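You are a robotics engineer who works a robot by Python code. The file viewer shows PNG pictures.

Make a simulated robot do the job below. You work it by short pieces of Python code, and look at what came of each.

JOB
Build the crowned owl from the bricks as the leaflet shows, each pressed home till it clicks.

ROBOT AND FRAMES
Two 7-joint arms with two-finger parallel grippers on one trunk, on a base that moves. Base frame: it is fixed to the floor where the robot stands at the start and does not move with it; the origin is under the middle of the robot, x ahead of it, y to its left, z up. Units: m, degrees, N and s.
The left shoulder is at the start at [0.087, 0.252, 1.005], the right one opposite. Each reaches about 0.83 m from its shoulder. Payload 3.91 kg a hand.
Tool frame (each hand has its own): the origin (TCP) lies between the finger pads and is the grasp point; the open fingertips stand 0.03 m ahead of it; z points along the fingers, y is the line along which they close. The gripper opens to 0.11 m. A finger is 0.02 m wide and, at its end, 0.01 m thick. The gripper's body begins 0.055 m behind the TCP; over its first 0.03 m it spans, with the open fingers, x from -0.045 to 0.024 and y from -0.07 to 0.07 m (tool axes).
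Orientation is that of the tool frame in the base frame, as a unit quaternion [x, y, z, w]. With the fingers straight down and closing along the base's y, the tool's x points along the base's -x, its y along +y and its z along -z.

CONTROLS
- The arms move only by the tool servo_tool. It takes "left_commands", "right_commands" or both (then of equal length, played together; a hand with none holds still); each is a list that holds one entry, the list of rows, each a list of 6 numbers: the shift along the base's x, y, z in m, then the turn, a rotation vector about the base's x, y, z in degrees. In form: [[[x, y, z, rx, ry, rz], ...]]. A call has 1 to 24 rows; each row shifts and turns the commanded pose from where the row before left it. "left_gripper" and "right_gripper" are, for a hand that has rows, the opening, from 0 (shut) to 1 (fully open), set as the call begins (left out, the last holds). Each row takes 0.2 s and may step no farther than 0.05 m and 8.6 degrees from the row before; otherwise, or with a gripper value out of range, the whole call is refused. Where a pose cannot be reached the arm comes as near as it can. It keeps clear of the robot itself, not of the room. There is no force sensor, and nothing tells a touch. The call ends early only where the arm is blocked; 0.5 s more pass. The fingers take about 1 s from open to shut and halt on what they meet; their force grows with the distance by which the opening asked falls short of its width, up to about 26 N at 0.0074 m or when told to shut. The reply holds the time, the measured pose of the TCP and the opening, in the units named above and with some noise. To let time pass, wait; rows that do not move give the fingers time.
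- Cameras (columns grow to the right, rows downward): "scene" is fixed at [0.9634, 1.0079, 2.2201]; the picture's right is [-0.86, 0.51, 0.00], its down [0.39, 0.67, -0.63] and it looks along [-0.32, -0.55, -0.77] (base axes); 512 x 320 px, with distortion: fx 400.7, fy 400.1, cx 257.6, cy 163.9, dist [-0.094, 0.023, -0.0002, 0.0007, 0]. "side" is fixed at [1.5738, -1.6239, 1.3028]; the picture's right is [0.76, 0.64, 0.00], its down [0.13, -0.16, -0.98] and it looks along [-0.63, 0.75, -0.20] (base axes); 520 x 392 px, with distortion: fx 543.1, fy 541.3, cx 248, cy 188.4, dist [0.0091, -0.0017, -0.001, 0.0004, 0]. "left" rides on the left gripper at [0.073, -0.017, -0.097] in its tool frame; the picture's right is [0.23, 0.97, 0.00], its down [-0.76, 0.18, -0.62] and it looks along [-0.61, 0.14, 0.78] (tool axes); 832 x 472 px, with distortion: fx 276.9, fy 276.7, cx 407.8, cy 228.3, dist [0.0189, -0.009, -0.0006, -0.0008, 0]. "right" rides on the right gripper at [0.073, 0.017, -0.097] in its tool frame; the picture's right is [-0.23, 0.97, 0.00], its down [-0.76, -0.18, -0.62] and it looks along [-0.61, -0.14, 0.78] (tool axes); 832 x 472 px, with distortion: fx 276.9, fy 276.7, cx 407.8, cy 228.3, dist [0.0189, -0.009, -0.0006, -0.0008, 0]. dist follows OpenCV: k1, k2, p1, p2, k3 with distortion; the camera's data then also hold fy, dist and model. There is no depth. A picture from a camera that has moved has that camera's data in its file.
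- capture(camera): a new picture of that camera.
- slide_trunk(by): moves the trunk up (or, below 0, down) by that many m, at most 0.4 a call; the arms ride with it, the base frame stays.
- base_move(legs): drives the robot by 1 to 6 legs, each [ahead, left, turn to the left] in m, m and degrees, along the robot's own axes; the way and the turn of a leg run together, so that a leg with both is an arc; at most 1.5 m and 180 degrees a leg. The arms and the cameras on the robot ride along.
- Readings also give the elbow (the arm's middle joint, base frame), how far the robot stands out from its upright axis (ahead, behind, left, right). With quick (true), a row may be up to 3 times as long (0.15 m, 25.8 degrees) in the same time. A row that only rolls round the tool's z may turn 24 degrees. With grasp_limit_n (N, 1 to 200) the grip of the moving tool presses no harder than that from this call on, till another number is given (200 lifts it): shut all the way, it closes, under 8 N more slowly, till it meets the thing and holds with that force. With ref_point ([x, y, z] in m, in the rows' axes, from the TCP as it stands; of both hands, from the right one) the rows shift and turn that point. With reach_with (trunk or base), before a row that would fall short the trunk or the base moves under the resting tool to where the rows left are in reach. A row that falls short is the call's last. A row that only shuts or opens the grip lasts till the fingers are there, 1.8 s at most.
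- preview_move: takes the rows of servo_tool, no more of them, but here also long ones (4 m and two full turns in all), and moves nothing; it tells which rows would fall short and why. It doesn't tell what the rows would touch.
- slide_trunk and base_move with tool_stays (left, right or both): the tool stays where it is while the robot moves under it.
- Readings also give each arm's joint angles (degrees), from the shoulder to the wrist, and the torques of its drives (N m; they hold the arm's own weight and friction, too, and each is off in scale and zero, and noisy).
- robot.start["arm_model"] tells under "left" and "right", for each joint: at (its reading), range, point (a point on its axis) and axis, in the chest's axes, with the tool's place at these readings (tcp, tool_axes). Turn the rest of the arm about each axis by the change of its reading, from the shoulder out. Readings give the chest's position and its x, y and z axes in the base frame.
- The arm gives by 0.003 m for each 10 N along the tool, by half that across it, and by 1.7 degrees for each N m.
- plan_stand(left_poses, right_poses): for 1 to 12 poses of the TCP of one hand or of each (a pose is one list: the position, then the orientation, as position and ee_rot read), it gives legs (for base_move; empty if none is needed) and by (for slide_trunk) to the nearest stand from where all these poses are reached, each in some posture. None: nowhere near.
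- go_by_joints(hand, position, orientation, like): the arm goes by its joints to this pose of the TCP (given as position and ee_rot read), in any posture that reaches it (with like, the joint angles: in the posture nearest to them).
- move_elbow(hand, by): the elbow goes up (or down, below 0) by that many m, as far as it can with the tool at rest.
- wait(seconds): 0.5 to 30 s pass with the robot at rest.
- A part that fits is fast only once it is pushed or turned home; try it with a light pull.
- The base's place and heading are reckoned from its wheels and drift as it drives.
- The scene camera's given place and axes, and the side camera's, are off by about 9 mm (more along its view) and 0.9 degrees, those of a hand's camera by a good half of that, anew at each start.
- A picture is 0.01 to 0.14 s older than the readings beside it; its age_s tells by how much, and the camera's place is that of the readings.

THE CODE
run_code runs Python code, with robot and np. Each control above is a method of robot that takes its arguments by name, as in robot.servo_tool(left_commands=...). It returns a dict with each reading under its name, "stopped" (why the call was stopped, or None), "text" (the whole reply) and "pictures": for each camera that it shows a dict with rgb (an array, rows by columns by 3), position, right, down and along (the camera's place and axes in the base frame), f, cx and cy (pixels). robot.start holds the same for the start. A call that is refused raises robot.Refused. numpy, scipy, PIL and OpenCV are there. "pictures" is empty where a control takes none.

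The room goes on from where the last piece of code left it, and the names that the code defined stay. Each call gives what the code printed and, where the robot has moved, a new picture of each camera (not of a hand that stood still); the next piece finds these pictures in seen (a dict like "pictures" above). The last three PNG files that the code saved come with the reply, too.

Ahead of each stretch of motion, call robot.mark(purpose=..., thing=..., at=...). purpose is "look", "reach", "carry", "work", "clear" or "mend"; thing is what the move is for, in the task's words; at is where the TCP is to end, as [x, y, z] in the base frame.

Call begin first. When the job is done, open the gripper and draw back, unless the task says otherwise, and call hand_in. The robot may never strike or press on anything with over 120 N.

Request:
begin()

```text
The code runs in /workdir/runs/start0.
time_s: 0.0
left_position: [0.5429, 0.0924, 1.0423]
left_ee_rot: [0.0, 1.0, 0.0, 0.002]
left_grip_width: 0.11
left_joint angles: [143.6, 19.2, -76.9, 78.7, -76.1, 111.5, -115.9]
left_joint torques: [16.81, 0.52, 6.72, -0.81, 0.01, -0.05, -0.1]
left_elbow: [0.391, 0.3306, 1.1147]
right_position: [0.365, -0.2307, 1.1289]
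right_ee_rot: [0.0, 1.0, 0.0, 0.0]
right_grip_width: 0.1101
right_joint angles: [167.1, 48.5, -81.3, 109.2, -47.3, 115.2, -107.0]
right_joint torques: [10.72, -3.67, 5.21, -4.33, 0.02, 0.06, 0.02]
right_elbow: [0.2616, -0.4837, 1.1681]
trunk travel left (down, up): [-0.264, 0.25]
robot x, y, heading: [0.0009, -0.0014, 0.1]
stands out: [0.592, 0.32, 0.408, 0.551]
chest position: [0.0699, 0.0008, 1.0175]
chest axes: [[0.8144, 0.0, -0.5803], [0.0, 1.0, 0.0], [0.5803, 0.0, 0.8144]]
at 0 s; pictures: scene, right, left, side
```

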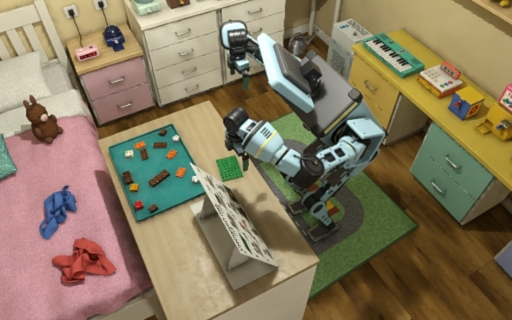

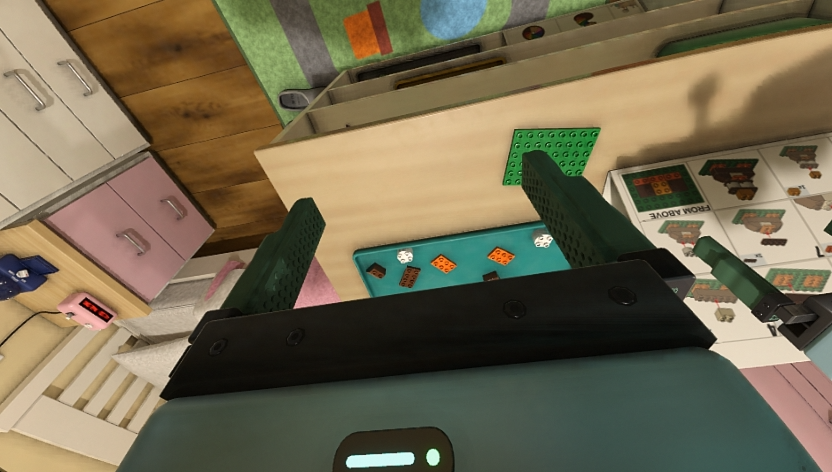

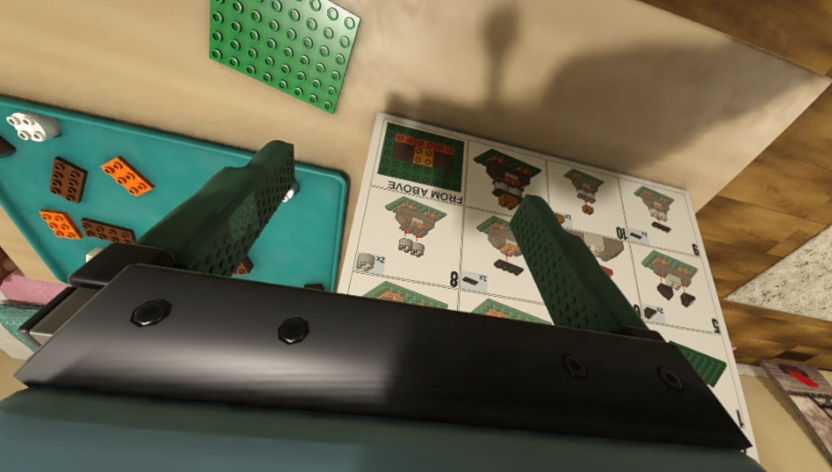

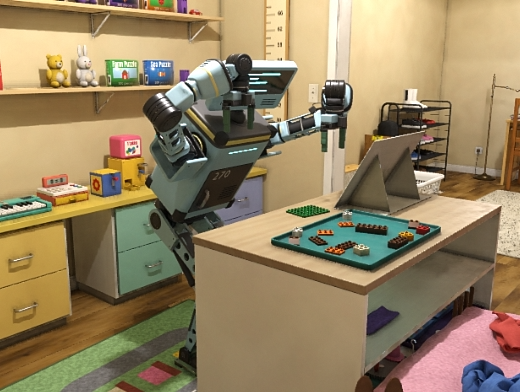

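```python
import cv2, os
from PIL import Image
print(os.getcwd())
print(robot.start.keys())
for k,v in robot.start['pictures'].items():
    print(k, {a:(b if a!='rgb' else b.shape) for a,b in v.items()})
print(robot.start['arm_model'])
def save(name, rgb, box=None, s=1, rot=0):
    im=rgb if box is None else rgb[box[1]:box[3], box[0]:box[2]]
    if rot: im=np.rot90(im, rot)
    im=cv2.resize(np.ascontiguousarray(im),None,fx=s,fy=s,interpolation=cv2.INTER_CUBIC)
    Image.fromarray(im).save(name)
P=robot.start['pictures']
save('a.png',P['scene']['rgb'],(90,100,330,300),5)
save('b.png',P['left']['rgb'],(330,90,760,400),3,2)
save('c.png',P['side']['rgb'],(250,120,480,290),5)
```

```text
/workdir/runs/start0
dict_keys(['stopped', 'text', 'time_s', 'left_position', 'left_ee_rot', 'left_grip_width', 'left_joint angles', 'left_joint torques', 'left_elbow', 'right_position', 'right_ee_rot', 'right_grip_width', 'right_joint angles', 'right_joint torques', 'right_elbow', 'trunk travel left (down, up)', 'robot x, y, heading', 'stands out', 'chest position', 'chest axes', 'pictures', 'arm_model'])
scene {'position': array([0.9634, 1.0079, 2.2201]), 'right': array([-0.8631,  0.505 ,  0.    ]), 'down': array([ 0.3904,  0.6671, -0.6345]), 'along': array([-0.3204, -0.5476, -0.7729]), 'f': 400.7, 'cx': 257.6, 'cy': 163.9, 'fy': 400.1, 'dist': array([-0.094 ,  0.023 , -0.0002,  0.0007,  0.    ]), 'model': 'radial', 'age_s': 0.038, 'rgb': (320, 512, 3)}
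right {'position': array([ 0.2927, -0.213 ,  1.2256]), 'right': array([0.227 , 0.9739, 0.0016]), 'down': array([ 0.7613, -0.1784,  0.6235]), 'along': array([ 0.6074, -0.1404, -0.7819]), 'f': 276.9, 'cx': 407.8, 'cy': 228.3, 'fy': 276.7, 'dist': array([ 0.0189, -0.009 , -0.0006, -0.0008,  0.    ]), 'model': 'radial', 'age_s': 0.042, 'rgb': (472, 832, 3)}
left {'position': array([0.4707, 0.0751, 1.1381]), 'right': array([-2.275e-01,  9.738e-01,  3.000e-04]), 'down': array([0.7599, 0.1773, 0.6254]), 'along': array([ 0.609 ,  0.1425, -0.7803]), 'f': 276.9, 'cx': 407.8, 'cy': 228.3, 'fy': 276.7, 'dist': array([ 0.0189, -0.009 , -0.0006, -0.0008,  0.    ]), 'model': 'radial', 'age_s': 0.042, 'rgb': (472, 832, 3)}
side {'position': array([ 1.5738, -1.6239,  1.3028]), 'right': array([0.7648, 0.6442, 0.    ]), 'down': array([ 0.1321, -0.1568, -0.9788]), 'along': array([-0.6306,  0.7486, -0.205 ]), 'f': 543.1, 'cx': 248.0, 'cy': 188.4, 'fy': 541.3, 'dist': array([ 0.0091, -0.0017, -0.001 ,  0.0004,  0.    ]), 'model': 'radial', 'age_s': 0.061, 'rgb': (392, 520, 3)}
{'left': {'at': [143.64, 19.25, -76.85, 78.67, -76.05, 111.51, -115.89], 'range': [[-66.0, 170.0], [-23.0, 147.0], [-147.0, 147.0], [2.0, 144.0], [-164.0, 164.0], [-115.0, 115.0], [-172.0, 172.0]], 'point': [[0.02, 0.182, 0.0], [0.02, 0.252, 0.0], [0.0759, 0.2849, 0.0759], [0.2065, 0.3341, 0.2648], [0.2344, 0.267, 0.3374], [0.2589, 0.0922, 0.4492], [0.2909, 0.0922, 0.4045]], 'axis': [[0.0, -1.0, 0.0], [-0.8053, 0.0, 0.5929], [-0.5598, -0.3296, -0.7603], [0.8286, -0.2147, -0.517], [-0.117, 0.8367, -0.535], [0.7311, 0.4372, 0.5238], [-0.5825, 0.0001, 0.8129]], 'slides': [False, False, False, False, False, False, False], 'tcp': [0.3696, 0.0922, 0.2948], 'tool_axes': [[-0.8129, -0.0006, -0.5825], [-0.0004, 1.0, -0.0004], [0.5825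, -0.0001, -0.8129]]}, 'right': {'at': [167.06, 48.5, -81.32, 109.25, -47.27, 115.16, -107.02], 'range': [[-66.0, 170.0], [-23.0, 147.0], [-147.0, 147.0], [2.0, 144.0], [-164.0, 164.0], [-115.0, 115.0], [-172.0, 172.0]], 'point': [[0.02, -0.182, 0.0], [0.02, -0.252, 0.0], [0.0348, -0.3268, 0.0645], [0.0699, -0.4816, 0.2376], [0.0713, -0.4113, 0.3125], [0.0647, -0.2305, 0.417], [0.0967, -0.2305, 0.3722]], 'axis': [[0.0, -1.0, 0.0], [0.9746, 0.0, -0.2239], [0.1484, -0.749, 0.6458], [-0.9888, -0.1, 0.1112], [-0.0313, 0.8653, 0.5002], [-0.7784, 0.2929, -0.5553], [0.5808, 0.0002, -0.814]], 'slides': [False, False, False, False, False, False, False], 'tcp': [0.1751, -0.2305, 0.2623], 'tool_axes': [[-0.814, 0.0001, -0.5808], [0.0, 1.0, 0.0002], [0.5808, 0.0002, -0.814]]}}
at 0 s; pictures: a.png, b.png, c.png
```

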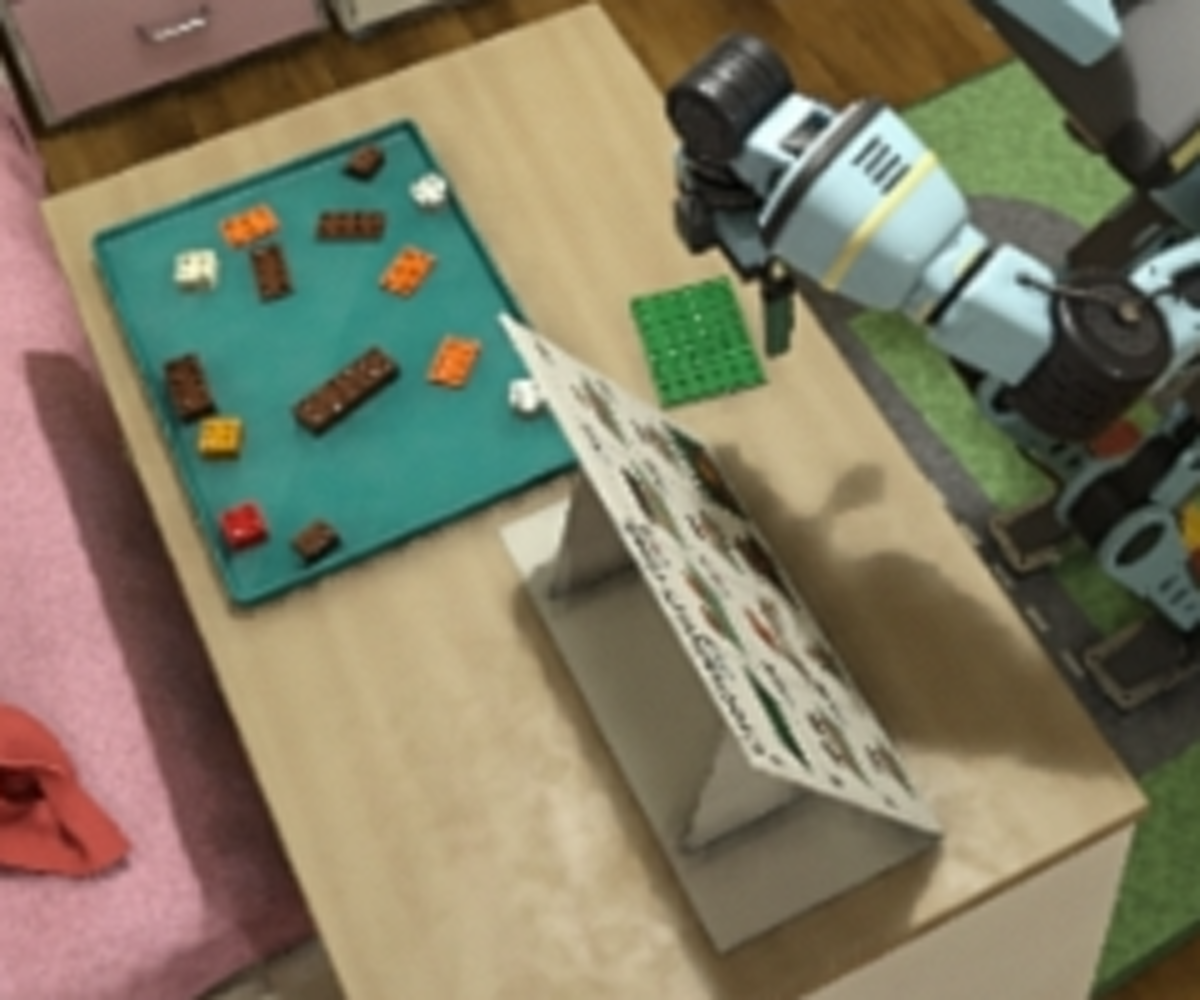

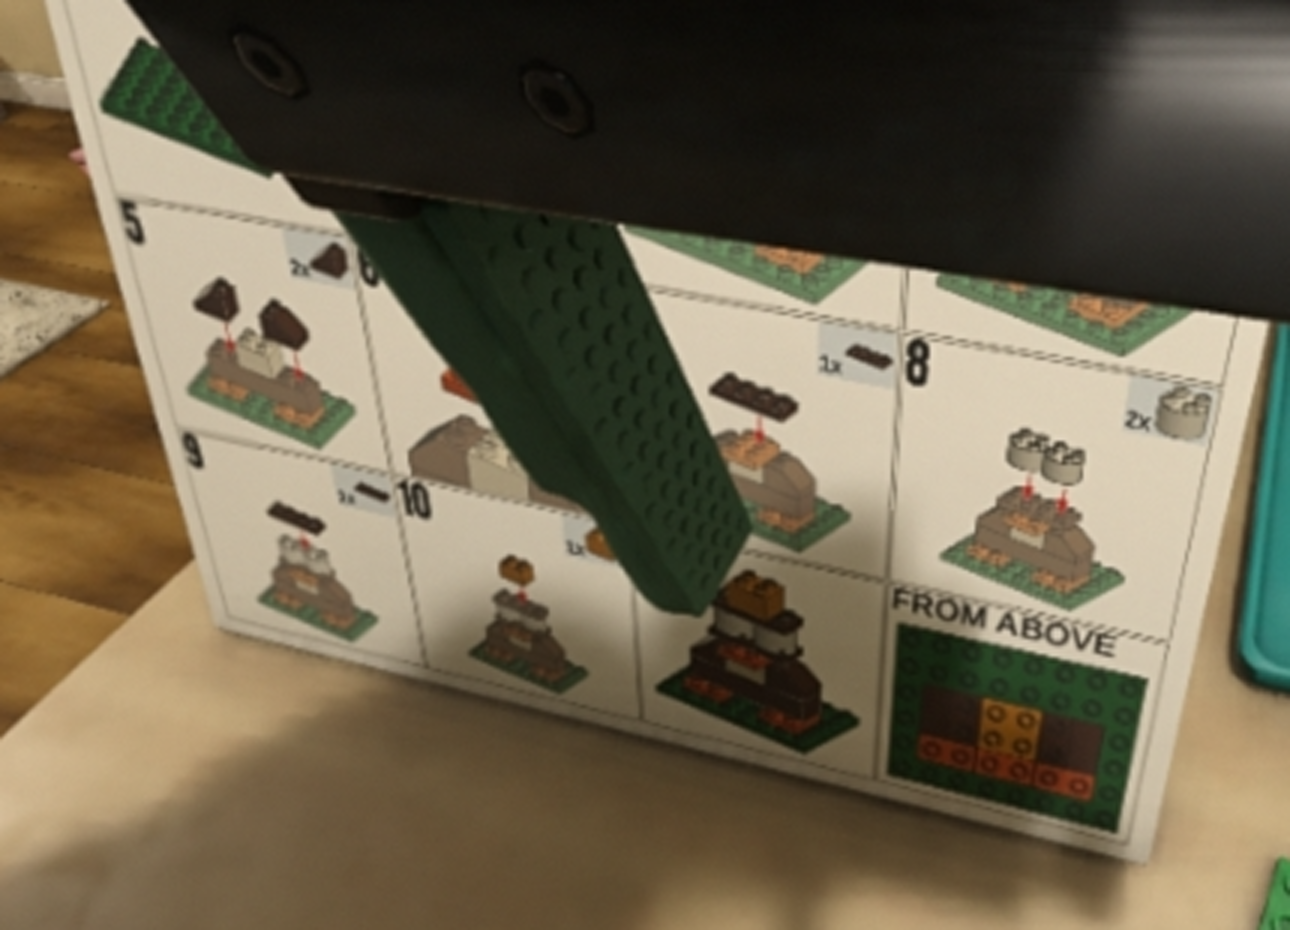

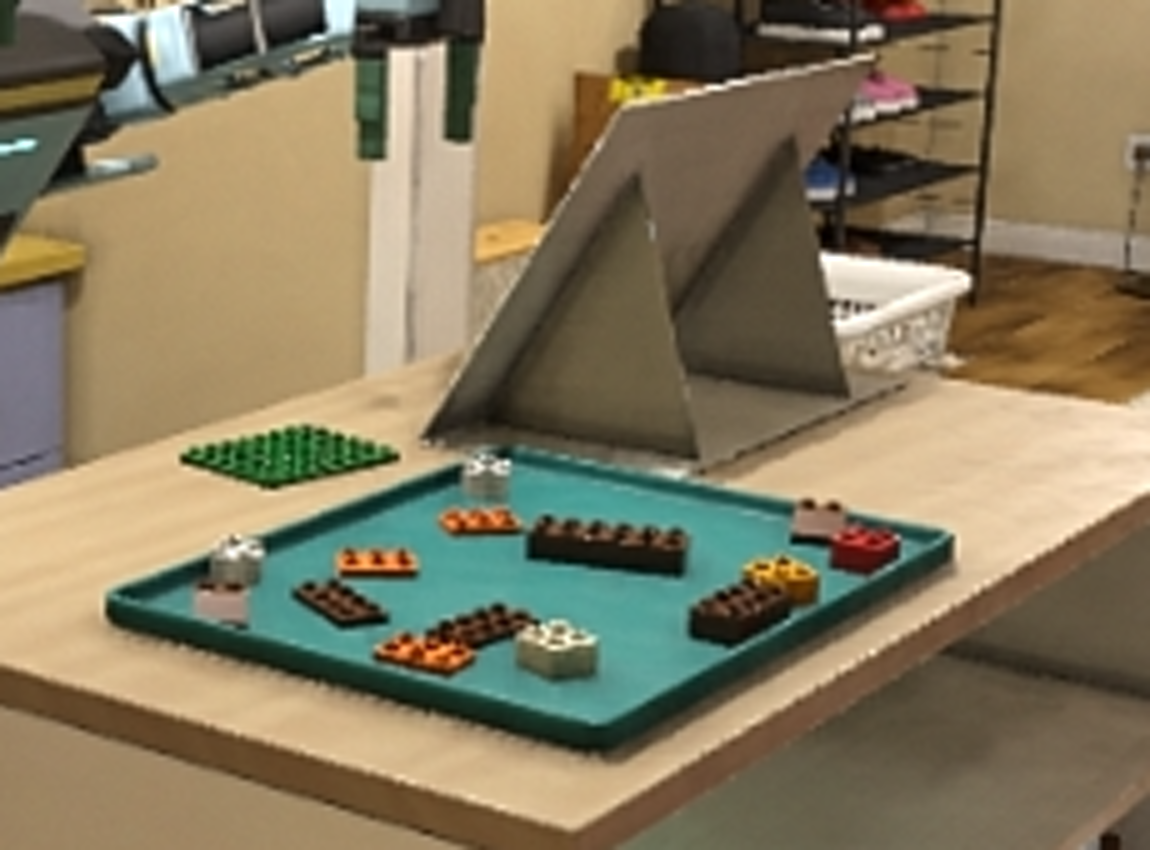

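```python
from scipy.spatial.transform import Rotation as Rot
from scipy.optimize import least_squares
np.set_printoptions(precision=4,suppress=True,linewidth=150)
def Kof(c): return np.array([[c['f'],0,c['cx']],[0,c['fy'],c['cy']],[0,0,1.]])
def Rof(c):
    R=np.array([c['right'],c['down'],c['along']]).T
    u,s,vt=np.linalg.svd(R); return u@vt
def ray(c,uv):
    uv=np.array(uv,float).reshape(-1,1,2)
    n=cv2.undistortPoints(uv,Kof(c),np.array(c['dist'])).reshape(-1,2)
    d=np.c_[n,np.ones(len(n))]@Rof(c).T
    return d/np.linalg.norm(d,axis=1,keepdims=True)
def proj(c,X):
    X=np.array(X,float).reshape(-1,3)
    Xc=(X-c['position'])@Rof(c)
    uv,_=cv2.projectPoints(Xc.reshape(-1,1,3),np.zeros(3),np.zeros(3),Kof(c),np.array(c['dist']))
    return uv.reshape(-1,2)
def onz(c,uv,z):
    d=ray(c,uv); t=(z-c['position'][2])/d[:,2]
    return c['position']+d*t[:,None]
def tri(obs):
    A=np.zeros((3,3));b=np.zeros(3)
    for c,uv in obs:
        d=ray(c,uv)[0];M=np.eye(3)-np.outer(d,d);A+=M;b+=M@c['position']
    X=np.linalg.solve(A,b)
    return X,[np.round(proj(c,X)[0]-np.array(uv),1) for c,uv in obs]
S=P['scene'];D=P['side'];L0=P['left'];R0=P['right']
def sc(x,y): return (90+(x+.5)/5-.5,100+(y+.5)/5-.5)
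def sd(x,y): return (250+(x+.5)/5-.5,120+(y+.5)/5-.5)
print('plate far-left',tri([(S,sc(668,407)),(D,sd(400,457)),(L0,(334,113))]))
print('plate far-right',tri([(S,sc(632,300)),(D,sd(272,487)),(L0,(209,60)),(R0,(503,184))]))
print('plate near-left',tri([(S,sc(766,382)),(L0,(361,18)),(R0,(600,128))]))
print('plate near-right',tri([(S,sc(724,277)),(D,sd(181,458)),(R0,(514,128))]))
print('leaf bottom right',tri([(D,sd(422,440)),(L0,(378,113)),(R0,(610,171))]))
print('leaf bottom left',tri([(S,sc(940,835)),(L0,(688,189))]))
print('leaf top right',tri([(S,sc(502,315)),(D,sd(620,110))]))
print('leaf top left',tri([(S,sc(755,765)),(D,sd(872,57))]))
print('tray',tri([(S,sc(410,120)),(D,sd(108,597)),(R0,(354,251))]))
print('tray',tri([(S,sc(95,240)),(D,sd(603,730))]))
print('tray',tri([(S,sc(237,600)),(D,sd(955,533))]))
print('table',tri([(S,sc(595,3)),(R0,(254,151))]))
print('table',tri([(S,sc(42,203)),(D,sd(575,832))]))
save('a.png',R0['rgb'],(330,100,832,380),3,2)
save('b.png',L0['rgb'],(0,0,380,300),3,2)
```

```text
plate far-left (array([0.5707, 0.0221, 0.823 ]), [array([-2. ,  0.2]), array([-0.4, -0.8]), array([ 4.5, -6. ])])
plate far-right (array([ 0.5475, -0.105 ,  0.8217]), [array([-3. ,  0.5]), array([-0.1, -0.7]), array([ -3.1, -11. ]), array([ 3.7, -2.7])])
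plate near-left (array([0.4851, 0.0352, 0.8174]), [array([-2.9,  0.2]), array([ 0.1, -6.7]), array([ 5.8, -5.6])])
plate near-right (array([ 0.4555, -0.0883,  0.8214]), [array([-1.8, -0.2]), array([-0.5,  0.1]), array([ 4.2, -4.9])])
leaf bottom right (array([0.5675, 0.0607, 0.822 ]), [array([-0. ,  0.7]), array([-3.4, -0.7]), array([ 3.8, -0.1])])
leaf bottom left (array([0.571 , 0.4829, 0.8158]), [array([-0.4,  0.1]), array([ 1.5, -0.8])])
leaf top right (array([0.706 , 0.0701, 1.0798]), [array([-0.4,  0.6]), array([-0.7, -0.4])])
leaf top left (array([0.7166, 0.4835, 1.0824]), [array([ 0.4, -0.6]), array([0.6, 0.2])])
tray (array([ 0.6294, -0.4017,  0.8314]), [array([-0.4,  1.6]), array([-1.2, -1.8]), array([-1.7,  0. ])])
tray (array([ 0.9521, -0.4141,  0.8264]), [array([-1.5,  1.7]), array([-3.8, -1.8])])
tray (array([0.9651, 0.0344, 0.8342]), [array([-1.2,  1.2]), array([-2.1, -0.6])])
table (array([ 0.3984, -0.4582,  0.8485]), [array([-0.3, -0.3]), array([ 1.1, -1.3])])
table (array([ 0.9846, -0.506 ,  0.8084]), [array([-1.7,  1.9]), array([-4.7, -2.2])])
at 0 s; pictures: a.png, b.png
```

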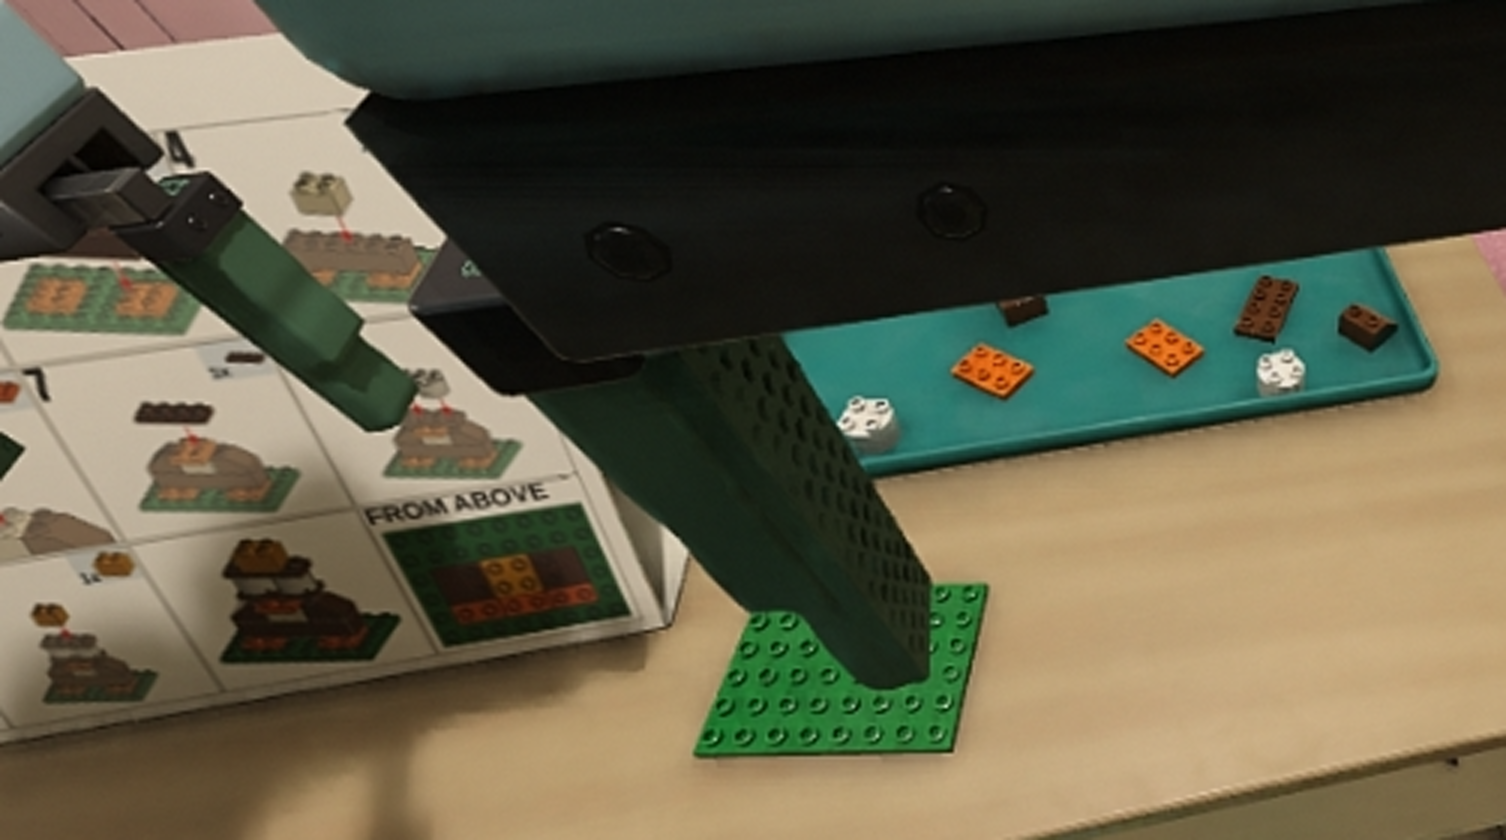

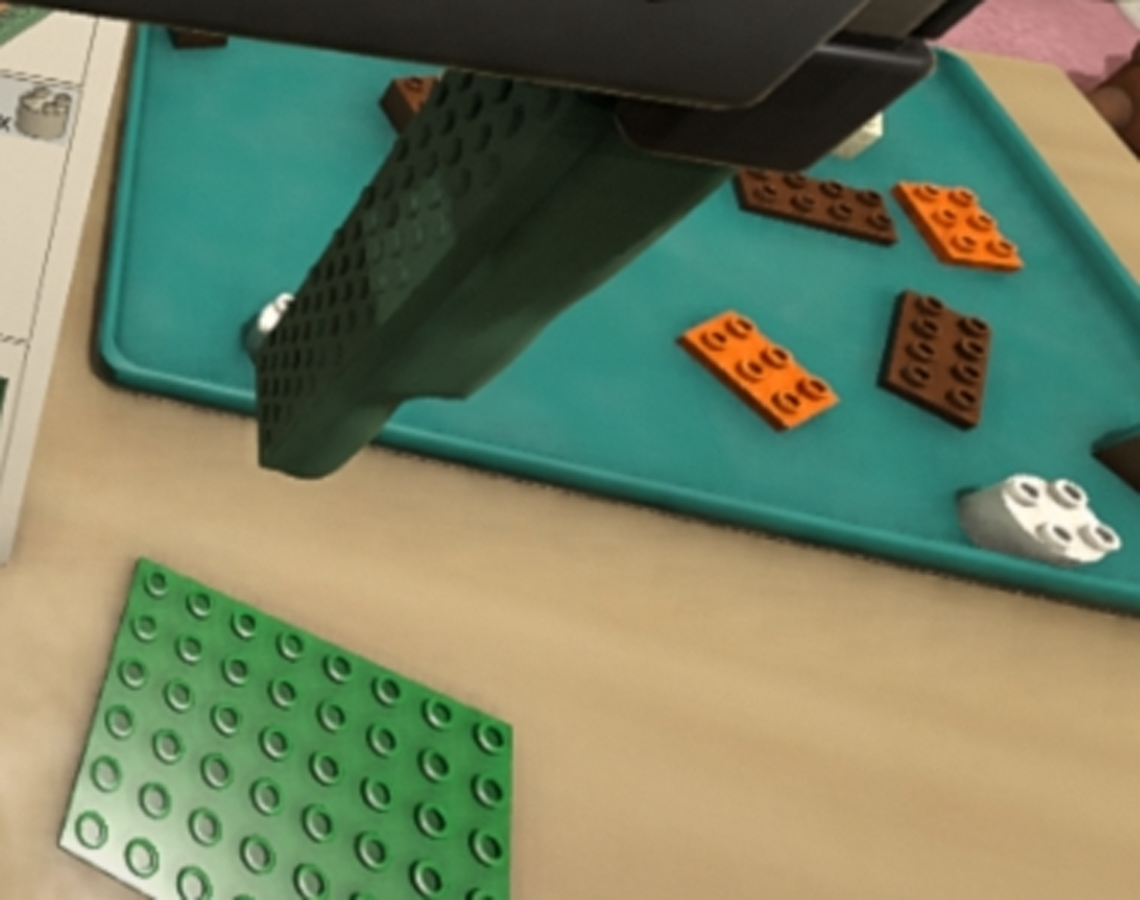

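```python
LO=np.array([0.569,0.483,0.819]); LU=np.array([-0.008,-1,0.]); LV=np.array([0.477,0,0.879]); LN=np.cross(LU,LV)
def rect_leaf(c,s=3000,box=(0,0,0.42,0.30),img=None):
    u=np.arange(box[0],box[2],1/s); v=np.arange(box[3],box[1],-1/s)
    U,V=np.meshgrid(u,v); X=LO+U[...,None]*LU+V[...,None]*LV
    uv=projf(c,X.reshape(-1,3)).reshape(U.shape+(2,)).astype(np.float32)
    return cv2.remap(c['rgb'] if img is None else img,uv[...,0],uv[...,1],cv2.INTER_CUBIC)
def projf(c,X):
    Xc=(np.asarray(X,float).reshape(-1,3)-c['position'])@Rof(c)
    z=np.maximum(Xc[:,2],1e-4)
    x=Xc[:,0]/z;y=Xc[:,1]/z;r2=np.minimum(x*x+y*y,4.0)
    k1,k2,p1,p2,k3=c['dist'];rad=1+k1*r2+k2*r2*r2+k3*r2**3
    xd=x*rad+2*p1*x*y+p2*(r2+2*x*x); yd=y*rad+p1*(r2+2*y*y)+2*p2*x*y
    return np.c_[c['f']*xd+c['cx'],c['fy']*yd+c['cy']]
Image.fromarray(rect_leaf(L0)).save('a.png')
Image.fromarray(rect_leaf(R0)).save('b.png')
# nominal hand-eye
def tool(r,h): return np.array(r[h+'_position']),Rot.from_quat(r[h+'_ee_rot']).as_matrix()
HE={}
for h in ('left','right'):
    p,R=tool(robot.start,h);c=P[h]
    HE[h]=(R.T@(c['position']-p),R.T@Rof(c)); print(h,HE[h])
def camat(h,p,R,he=None):
    t,Rc=he or HE[h]; c=dict(P[h]); Rw=R@Rc
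    c.update(position=p+R@t,right=Rw[:,0],down=Rw[:,1],along=Rw[:,2]); return c
maskL=np.full((472,832),255,np.uint8)
cv2.fillPoly(maskL,[np.array([(0,395),(14,383),(15,340),(60,290),(70,275),(100,240),(140,240),(225,168),(245,168),(272,141),(294,143),(294,180),(240,275),(550,323),(512,230),(525,196),(545,198),(582,238),(650,330),(665,335),(755,448),(755,472),(0,472)])],0)
RD=Rot.from_quat([0,1,0,0]).as_matrix()
outs=[]
for C,pitch,yaw in [((0.43,0.27,1.09),45,-13),((0.44,0.27,1.10),55,-13),((0.45,0.24,1.10),60,-13),((0.41,0.27,1.10),50,-13)]:
    R=(Rot.from_euler('y',-pitch,degrees=True)*Rot.from_euler('z',yaw,degrees=True)).as_matrix()@RD
    p=np.array(C)-R@HE['left'][0]; c=camat('left',p,R)
    tips=[p+R@np.array([0,s*0.065,0.03]) for s in(-1,1)]
    print(p,[ (t-LO)@LN for t in tips],(c['position']-LO)@LN)
    chk=((np.indices((472,832))//20).sum(0)%2*100+155).astype(np.uint8)
    outs.append(rect_leaf(c,1400,img=np.minimum(chk,maskL)))
Image.fromarray(np.vstack([np.hstack(outs[:2]),np.hstack(outs[2:])])).save('c.png')
```

```text
left (array([ 0.0718, -0.0173, -0.0961]), array([[ 0.2275, -0.7624, -0.6058],
       [ 0.9738,  0.1773,  0.1425],
       [-0.0012, -0.6224,  0.7827]]))
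right (array([ 0.0723,  0.0177, -0.0967]), array([[-0.227 , -0.7612, -0.6074],
       [ 0.9739, -0.1784, -0.1404],
       [-0.0015, -0.6234,  0.7819]]))
[0.5502 0.2707 1.0743] [np.float64(0.11177098757241359), np.float64(0.10434901133268389)] 0.24995018400000008
[0.5611 0.2707 1.1054] [np.float64(0.11348413258320961), np.float64(0.11105751827034001)] 0.24593018400000002
[0.5701 0.2407 1.1159] [np.float64(0.10886957741774772), np.float64(0.10898810351504441)] 0.23692922400000002
[0.5311 0.2707 1.0948] [np.float64(0.13647237021690767), np.float64(0.13152586248821344)] 0.272300184
at 0 s; pictures: a.png, b.png, c.png
```

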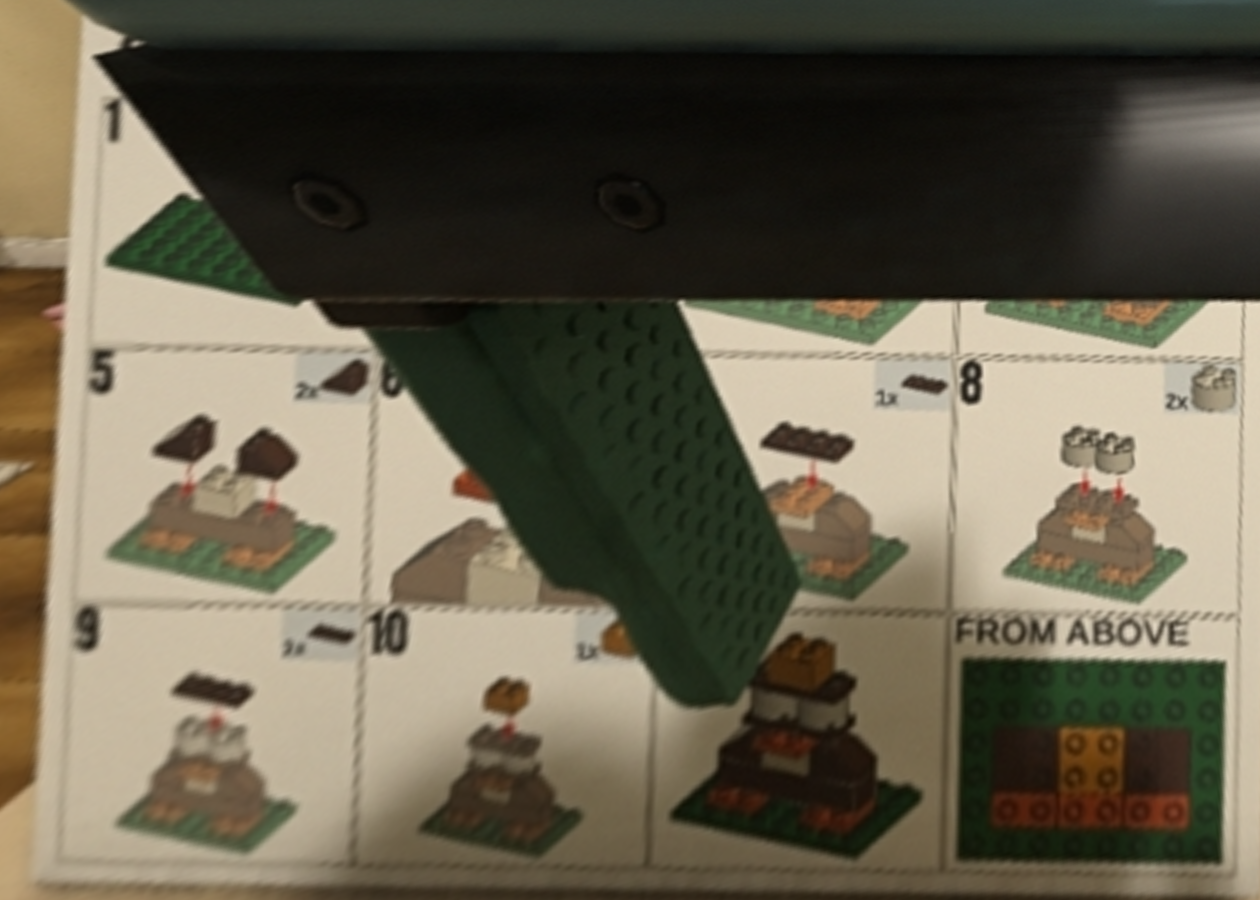

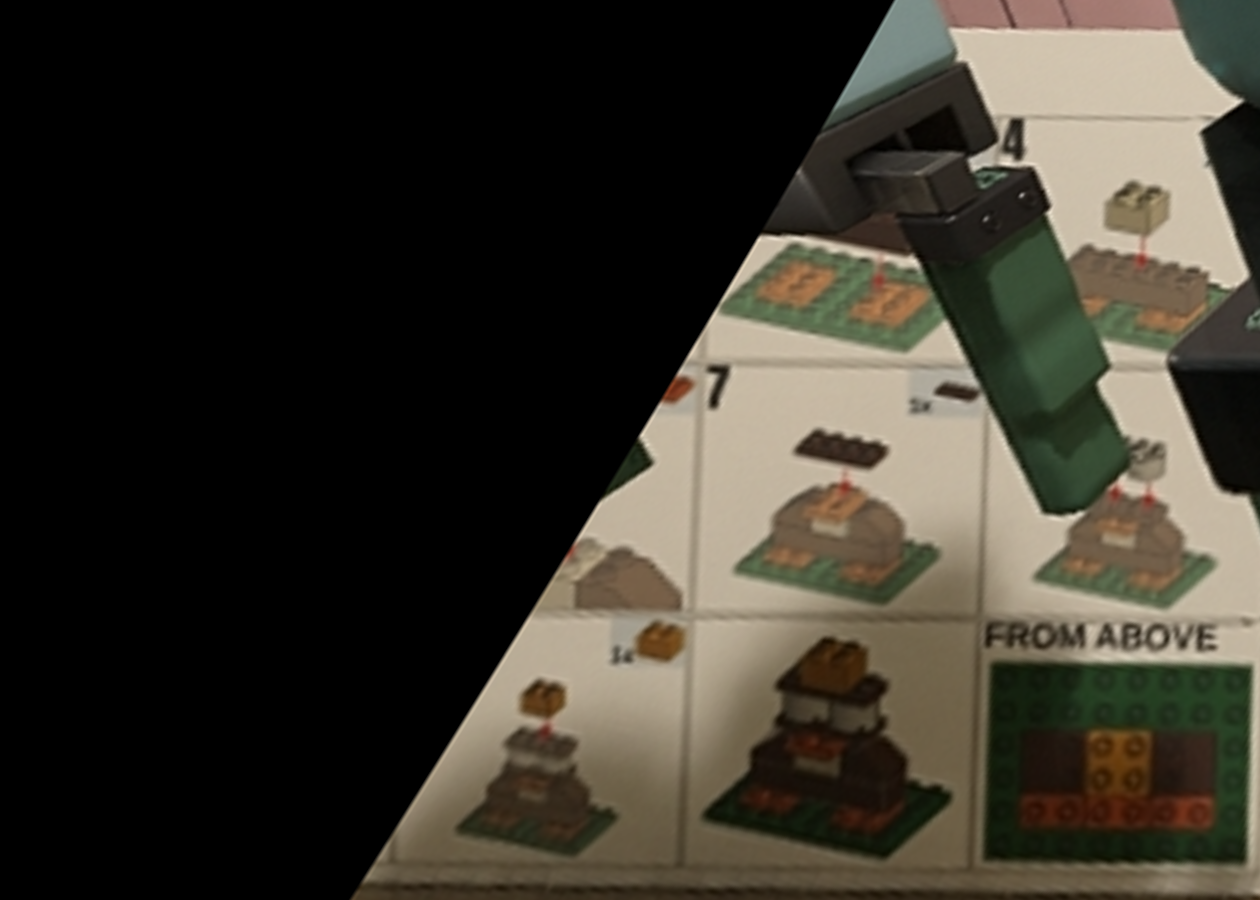

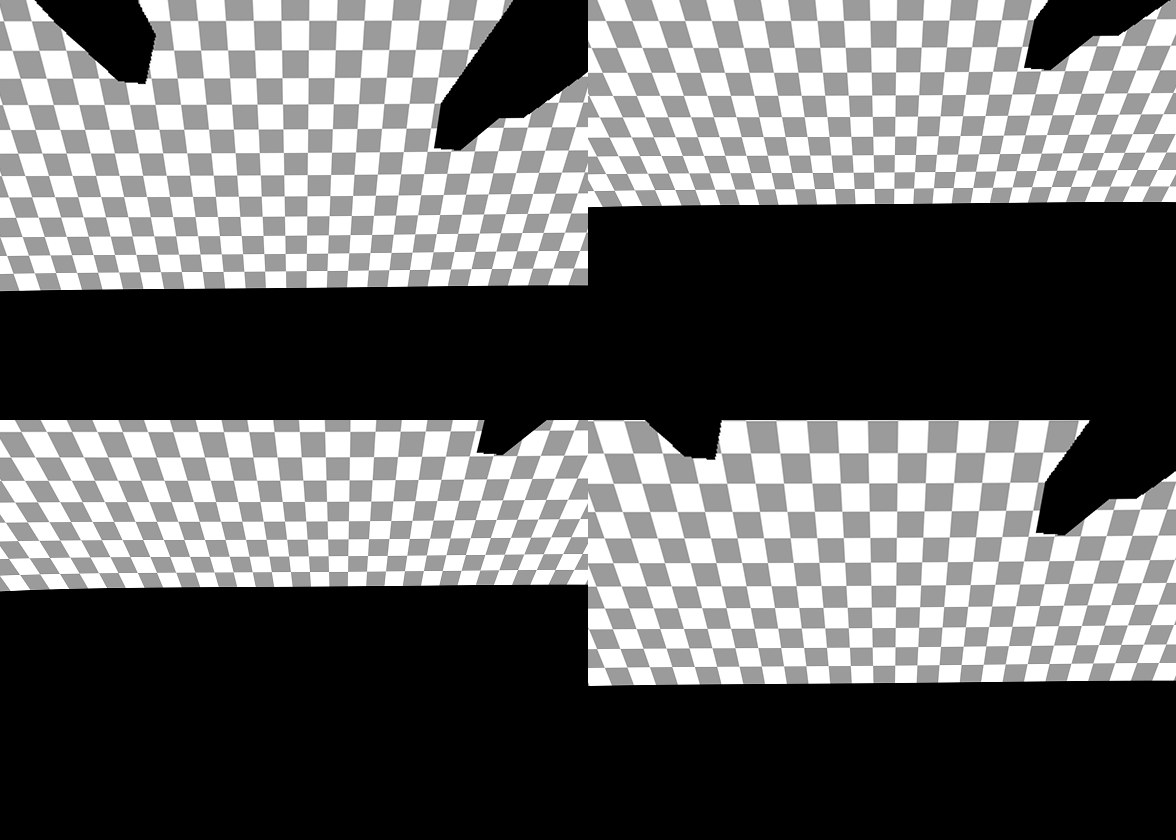

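```python
from scipy.spatial.transform import Slerp
CMD={h:[np.array(robot.start[h+'_position']),Rot.from_quat([0,1,0,0])] for h in('left','right')}
LAST={'r':robot.start}
def ori(yaw=0,pitch=0,roll=0):
    # fingers down, then pitched forward by pitch, rolled, and yawed about the vertical
    return Rot.from_euler('z',yaw,degrees=True)*Rot.from_euler('y',-pitch,degrees=True)*Rot.from_euler('x',roll,degrees=True)*Rot.from_quat([0,1,0,0])
def plan_rows(h,wps,v=0.04,w=7.5,ease=True,start=None,n=None):
    p0,r0=start or CMD[h]
    ps=[np.array(p0)]+[np.array(p,float) for p,_ in wps]; rs=[r0]
    for _,r in wps: rs.append(rs[-1] if r is None else r)
    cost=[max(np.linalg.norm(ps[i+1]-ps[i])/v,np.degrees((rs[i+1]*rs[i].inv()).magnitude())/w,1e-6) for i in range(len(wps))]
    T=np.r_[0,np.cumsum(cost)]
    if n is None: n=int(np.ceil(T[-1]))+(1 if ease and T[-1]>2 else 0)
    n=max(n,1)
    wt=np.ones(n)
    if ease and n>3: wt[0]=wt[-1]=0.5
    s=np.cumsum(wt)/wt.sum()*T[-1]; s[-1]=T[-1]
    sl=Slerp(T,Rot.concatenate(rs)); rows=[];pp,rr=ps[0],rs[0]
    for t in s:
        p=np.array([np.interp(t,T,[q[k] for q in ps]) for k in range(3)]); r=sl(min(t,T[-1]))
        rows.append(list(map(float,np.r_[p-pp,(r*rr.inv()).as_rotvec(degrees=True)]))); pp,rr=p,r
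    return rows,[pp,rr]
def report(r,h):
    p,R=tool(r,h); dp=(p-CMD[h][0])*1000; dr=(Rot.from_matrix(R)*CMD[h][1].inv()).as_rotvec(degrees=True)
    print(h,'t',r['time_s'],'p',p,'err mm',dp.round(1),'deg',dr.round(2),'w',r[h+'_grip_width'],'stop',r['stopped'],'\n   q',r[h+'_joint angles'],'tau',r[h+'_joint torques'])
def send(h,rows,end,grip=None,quiet=False,**kw):
    for i in range(0,len(rows),24):
        a={h+'_commands':[rows[i:i+24]]}
        if grip is not None: a[h+'_gripper']=float(grip)
        r=robot.servo_tool(**a,**kw); LAST['r']=r
        if r['stopped']:
            print('STOPPED',r['text']); p,R=tool(r,h); CMD[h]=[p,Rot.from_matrix(R)]; return r
    CMD[h]=end
    if not quiet: report(r,h)
    return r
def move(h,wps,grip=None,v=0.04,w=7.5,quiet=False,n=None,**kw):
    rows,end=plan_rows(h,wps,v,w,n=n); return send(h,rows,end,grip,quiet,**kw)
def preview(h,wps,start=None):
    rows,end=plan_rows(h,wps,0.045,8,False)
    if len(rows)>24: rows,end=plan_rows(h,wps,0.045,8,False,n=24)
    r=robot.preview_move(**{h+'_commands':[rows]}); print(r['text'] if isinstance(r,dict) else r); return r
def cap(name,n=1):
    ims=[];rs=[]
    for i in range(n):
        r=robot.capture(camera=name); rs.append(r); ims.append(r['pictures'][name]['rgb'].astype(np.float32))
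    c=dict(r['pictures'][name]); c['rgb']=np.clip(np.mean(ims,0)+.5,0,255).astype(np.uint8); c['rs']=[{k:v for k,v in q.items() if k!='pictures'} for q in rs]
    return c
Rl=Rot.from_euler('y',-44,degrees=True)*Rot.from_euler('z',-13,degrees=True)*Rot.from_quat([0,1,0,0])
pl=np.array([0.455,0.28,1.07])-Rl.as_matrix()@HE['left'][0]
print(pl,[(pl+Rl.apply([0,s*0.065,0.03])-LO)@LN for s in(-1,1)])
preview('left',[(pl,Rl)])
robot.mark(purpose='look',thing='the leaflet',at=pl.tolist())
r=move('left',[(pl,Rl)])
print(r['text'])
L1=cap('left',4)
print(L1['rs'][0].keys())
for q in L1['rs']: print(q.get('left_position'),q.get('left_ee_rot'),q.get('time_s'))
Image.fromarray(rect_leaf(L1,4000,(0.01,0.08,0.42,0.30))).save('a.png')
```

```text
[0.5749 0.2807 1.0522] [np.float64(0.0799813911630954), np.float64(0.0720713176895716)]
every row is in reach
left t 2.1 p [0.5737 0.2795 1.0526] err mm [-1.2 -1.2  0.4] deg [ 0.01 -0.25  0.1 ] w 0.11 stop None 
   q [146.1, 57.7, -82.1, 114.1, -106.5, 84.1, -136.5] tau [12.44, -3.24, 6.78, -1.67, -0.58, -0.32, -0.03]
time_s: 2.1
left_position: [0.5737, 0.2795, 1.0526]
left_ee_rot: [0.104, 0.92, 0.043, 0.374]
left_grip_width: 0.11
left_joint angles: [146.1, 57.7, -82.1, 114.1, -106.5, 84.1, -136.5]
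left_joint torques: [12.44, -3.24, 6.78, -1.67, -0.58, -0.32, -0.03]
left_elbow: [0.2737, 0.5156, 1.0813]
right_position: [0.3649, -0.2309, 1.1289]
right_ee_rot: [0.0, 1.0, 0.0, 0.0]
right_grip_width: 0.1101
right_joint angles: [166.8, 48.6, -81.4, 109.5, -47.4, 115.0, -107.0]
right_joint torques: [10.68, -3.94, 4.97, -4.11, 0.01, 0.07, 0.03]
right_elbow: [0.2673, -0.4822, 1.1717]
left joints allow a turn about the tool's z of: [30.0, -310.0]
trunk travel left (down, up): [-0.264, 0.25]
robot x, y, heading: [0.0009, -0.0014, 0.1]
stands out: [0.611, 0.32, 0.587, 0.552]
chest position: [0.0697, -0.0, 1.0184]
chest axes: [[0.8153, 0.0, -0.579], [0.0001, 1.0, 0.0002], [0.579, -0.0002, 0.8153]]
dict_keys(['stopped', 'text', 'taken'])
None None None
None None None
None None None
None None None
at 2 s; pictures: scene, left, side, a.png
```

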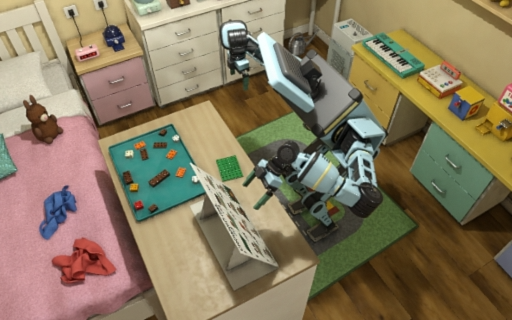

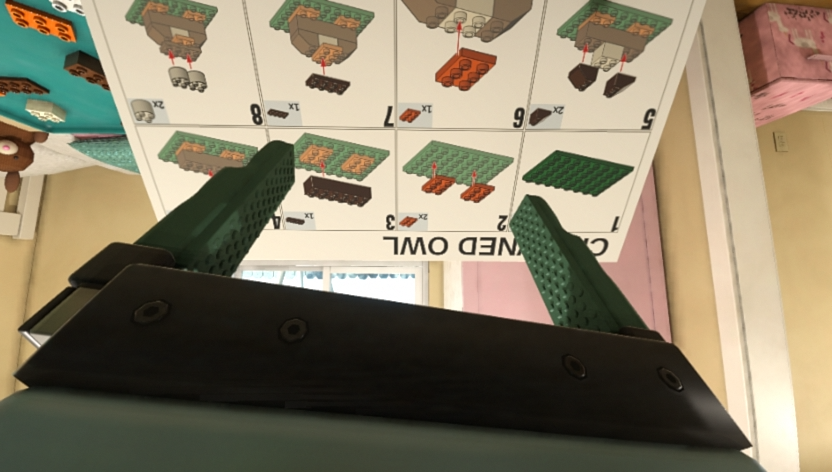

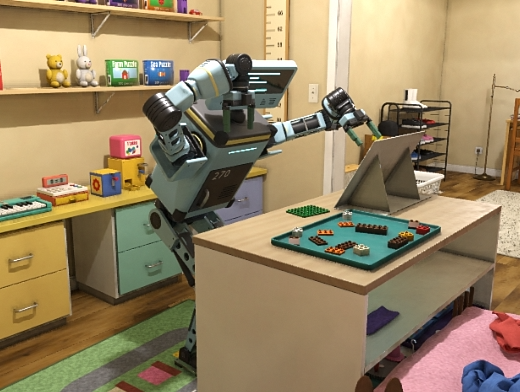

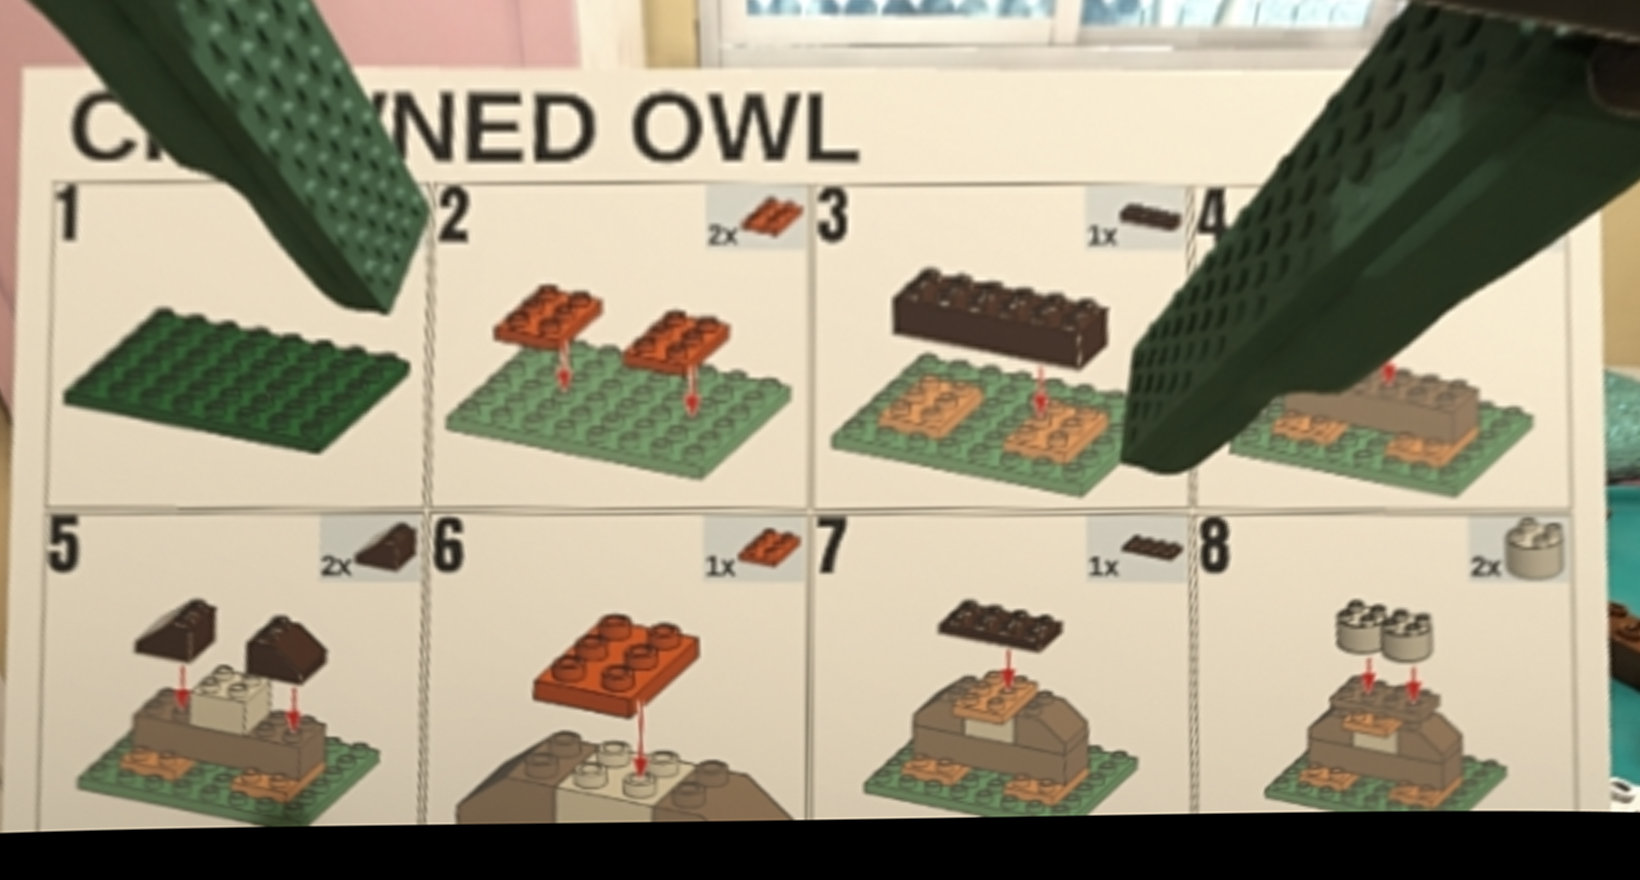

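```python
print(L1['rs'][0])
L1=cap('left',12)
def sharp(im,a=0.8,s=4):
    f=im.astype(np.float32); return np.clip(f+a*(f-cv2.GaussianBlur(f,(0,0),s)),0,255).astype(np.uint8)
Image.fromarray(sharp(rect_leaf(L1,8000,(0.115,0.17,0.31,0.26)))).save('a.png')
Image.fromarray(sharp(rect_leaf(L1,8000,(0.21,0.085,0.41,0.175)))).save('b.png')
im=rect_leaf(L0,7000,(0.21,0.005,0.42,0.10)); im=((im/255.)**0.55*255).astype(np.uint8)
im2=rect_leaf(R0,7000,(0.21,0.005,0.42,0.10)); im2=((im2/255.)**0.55*255).astype(np.uint8)
Image.fromarray(sharp(np.vstack([im,im2]))).save('c.png')
```

```text
{'stopped': None, 'text': 'taken', 'taken': ''}
at 2 s; pictures: a.png, b.png, c.png
```

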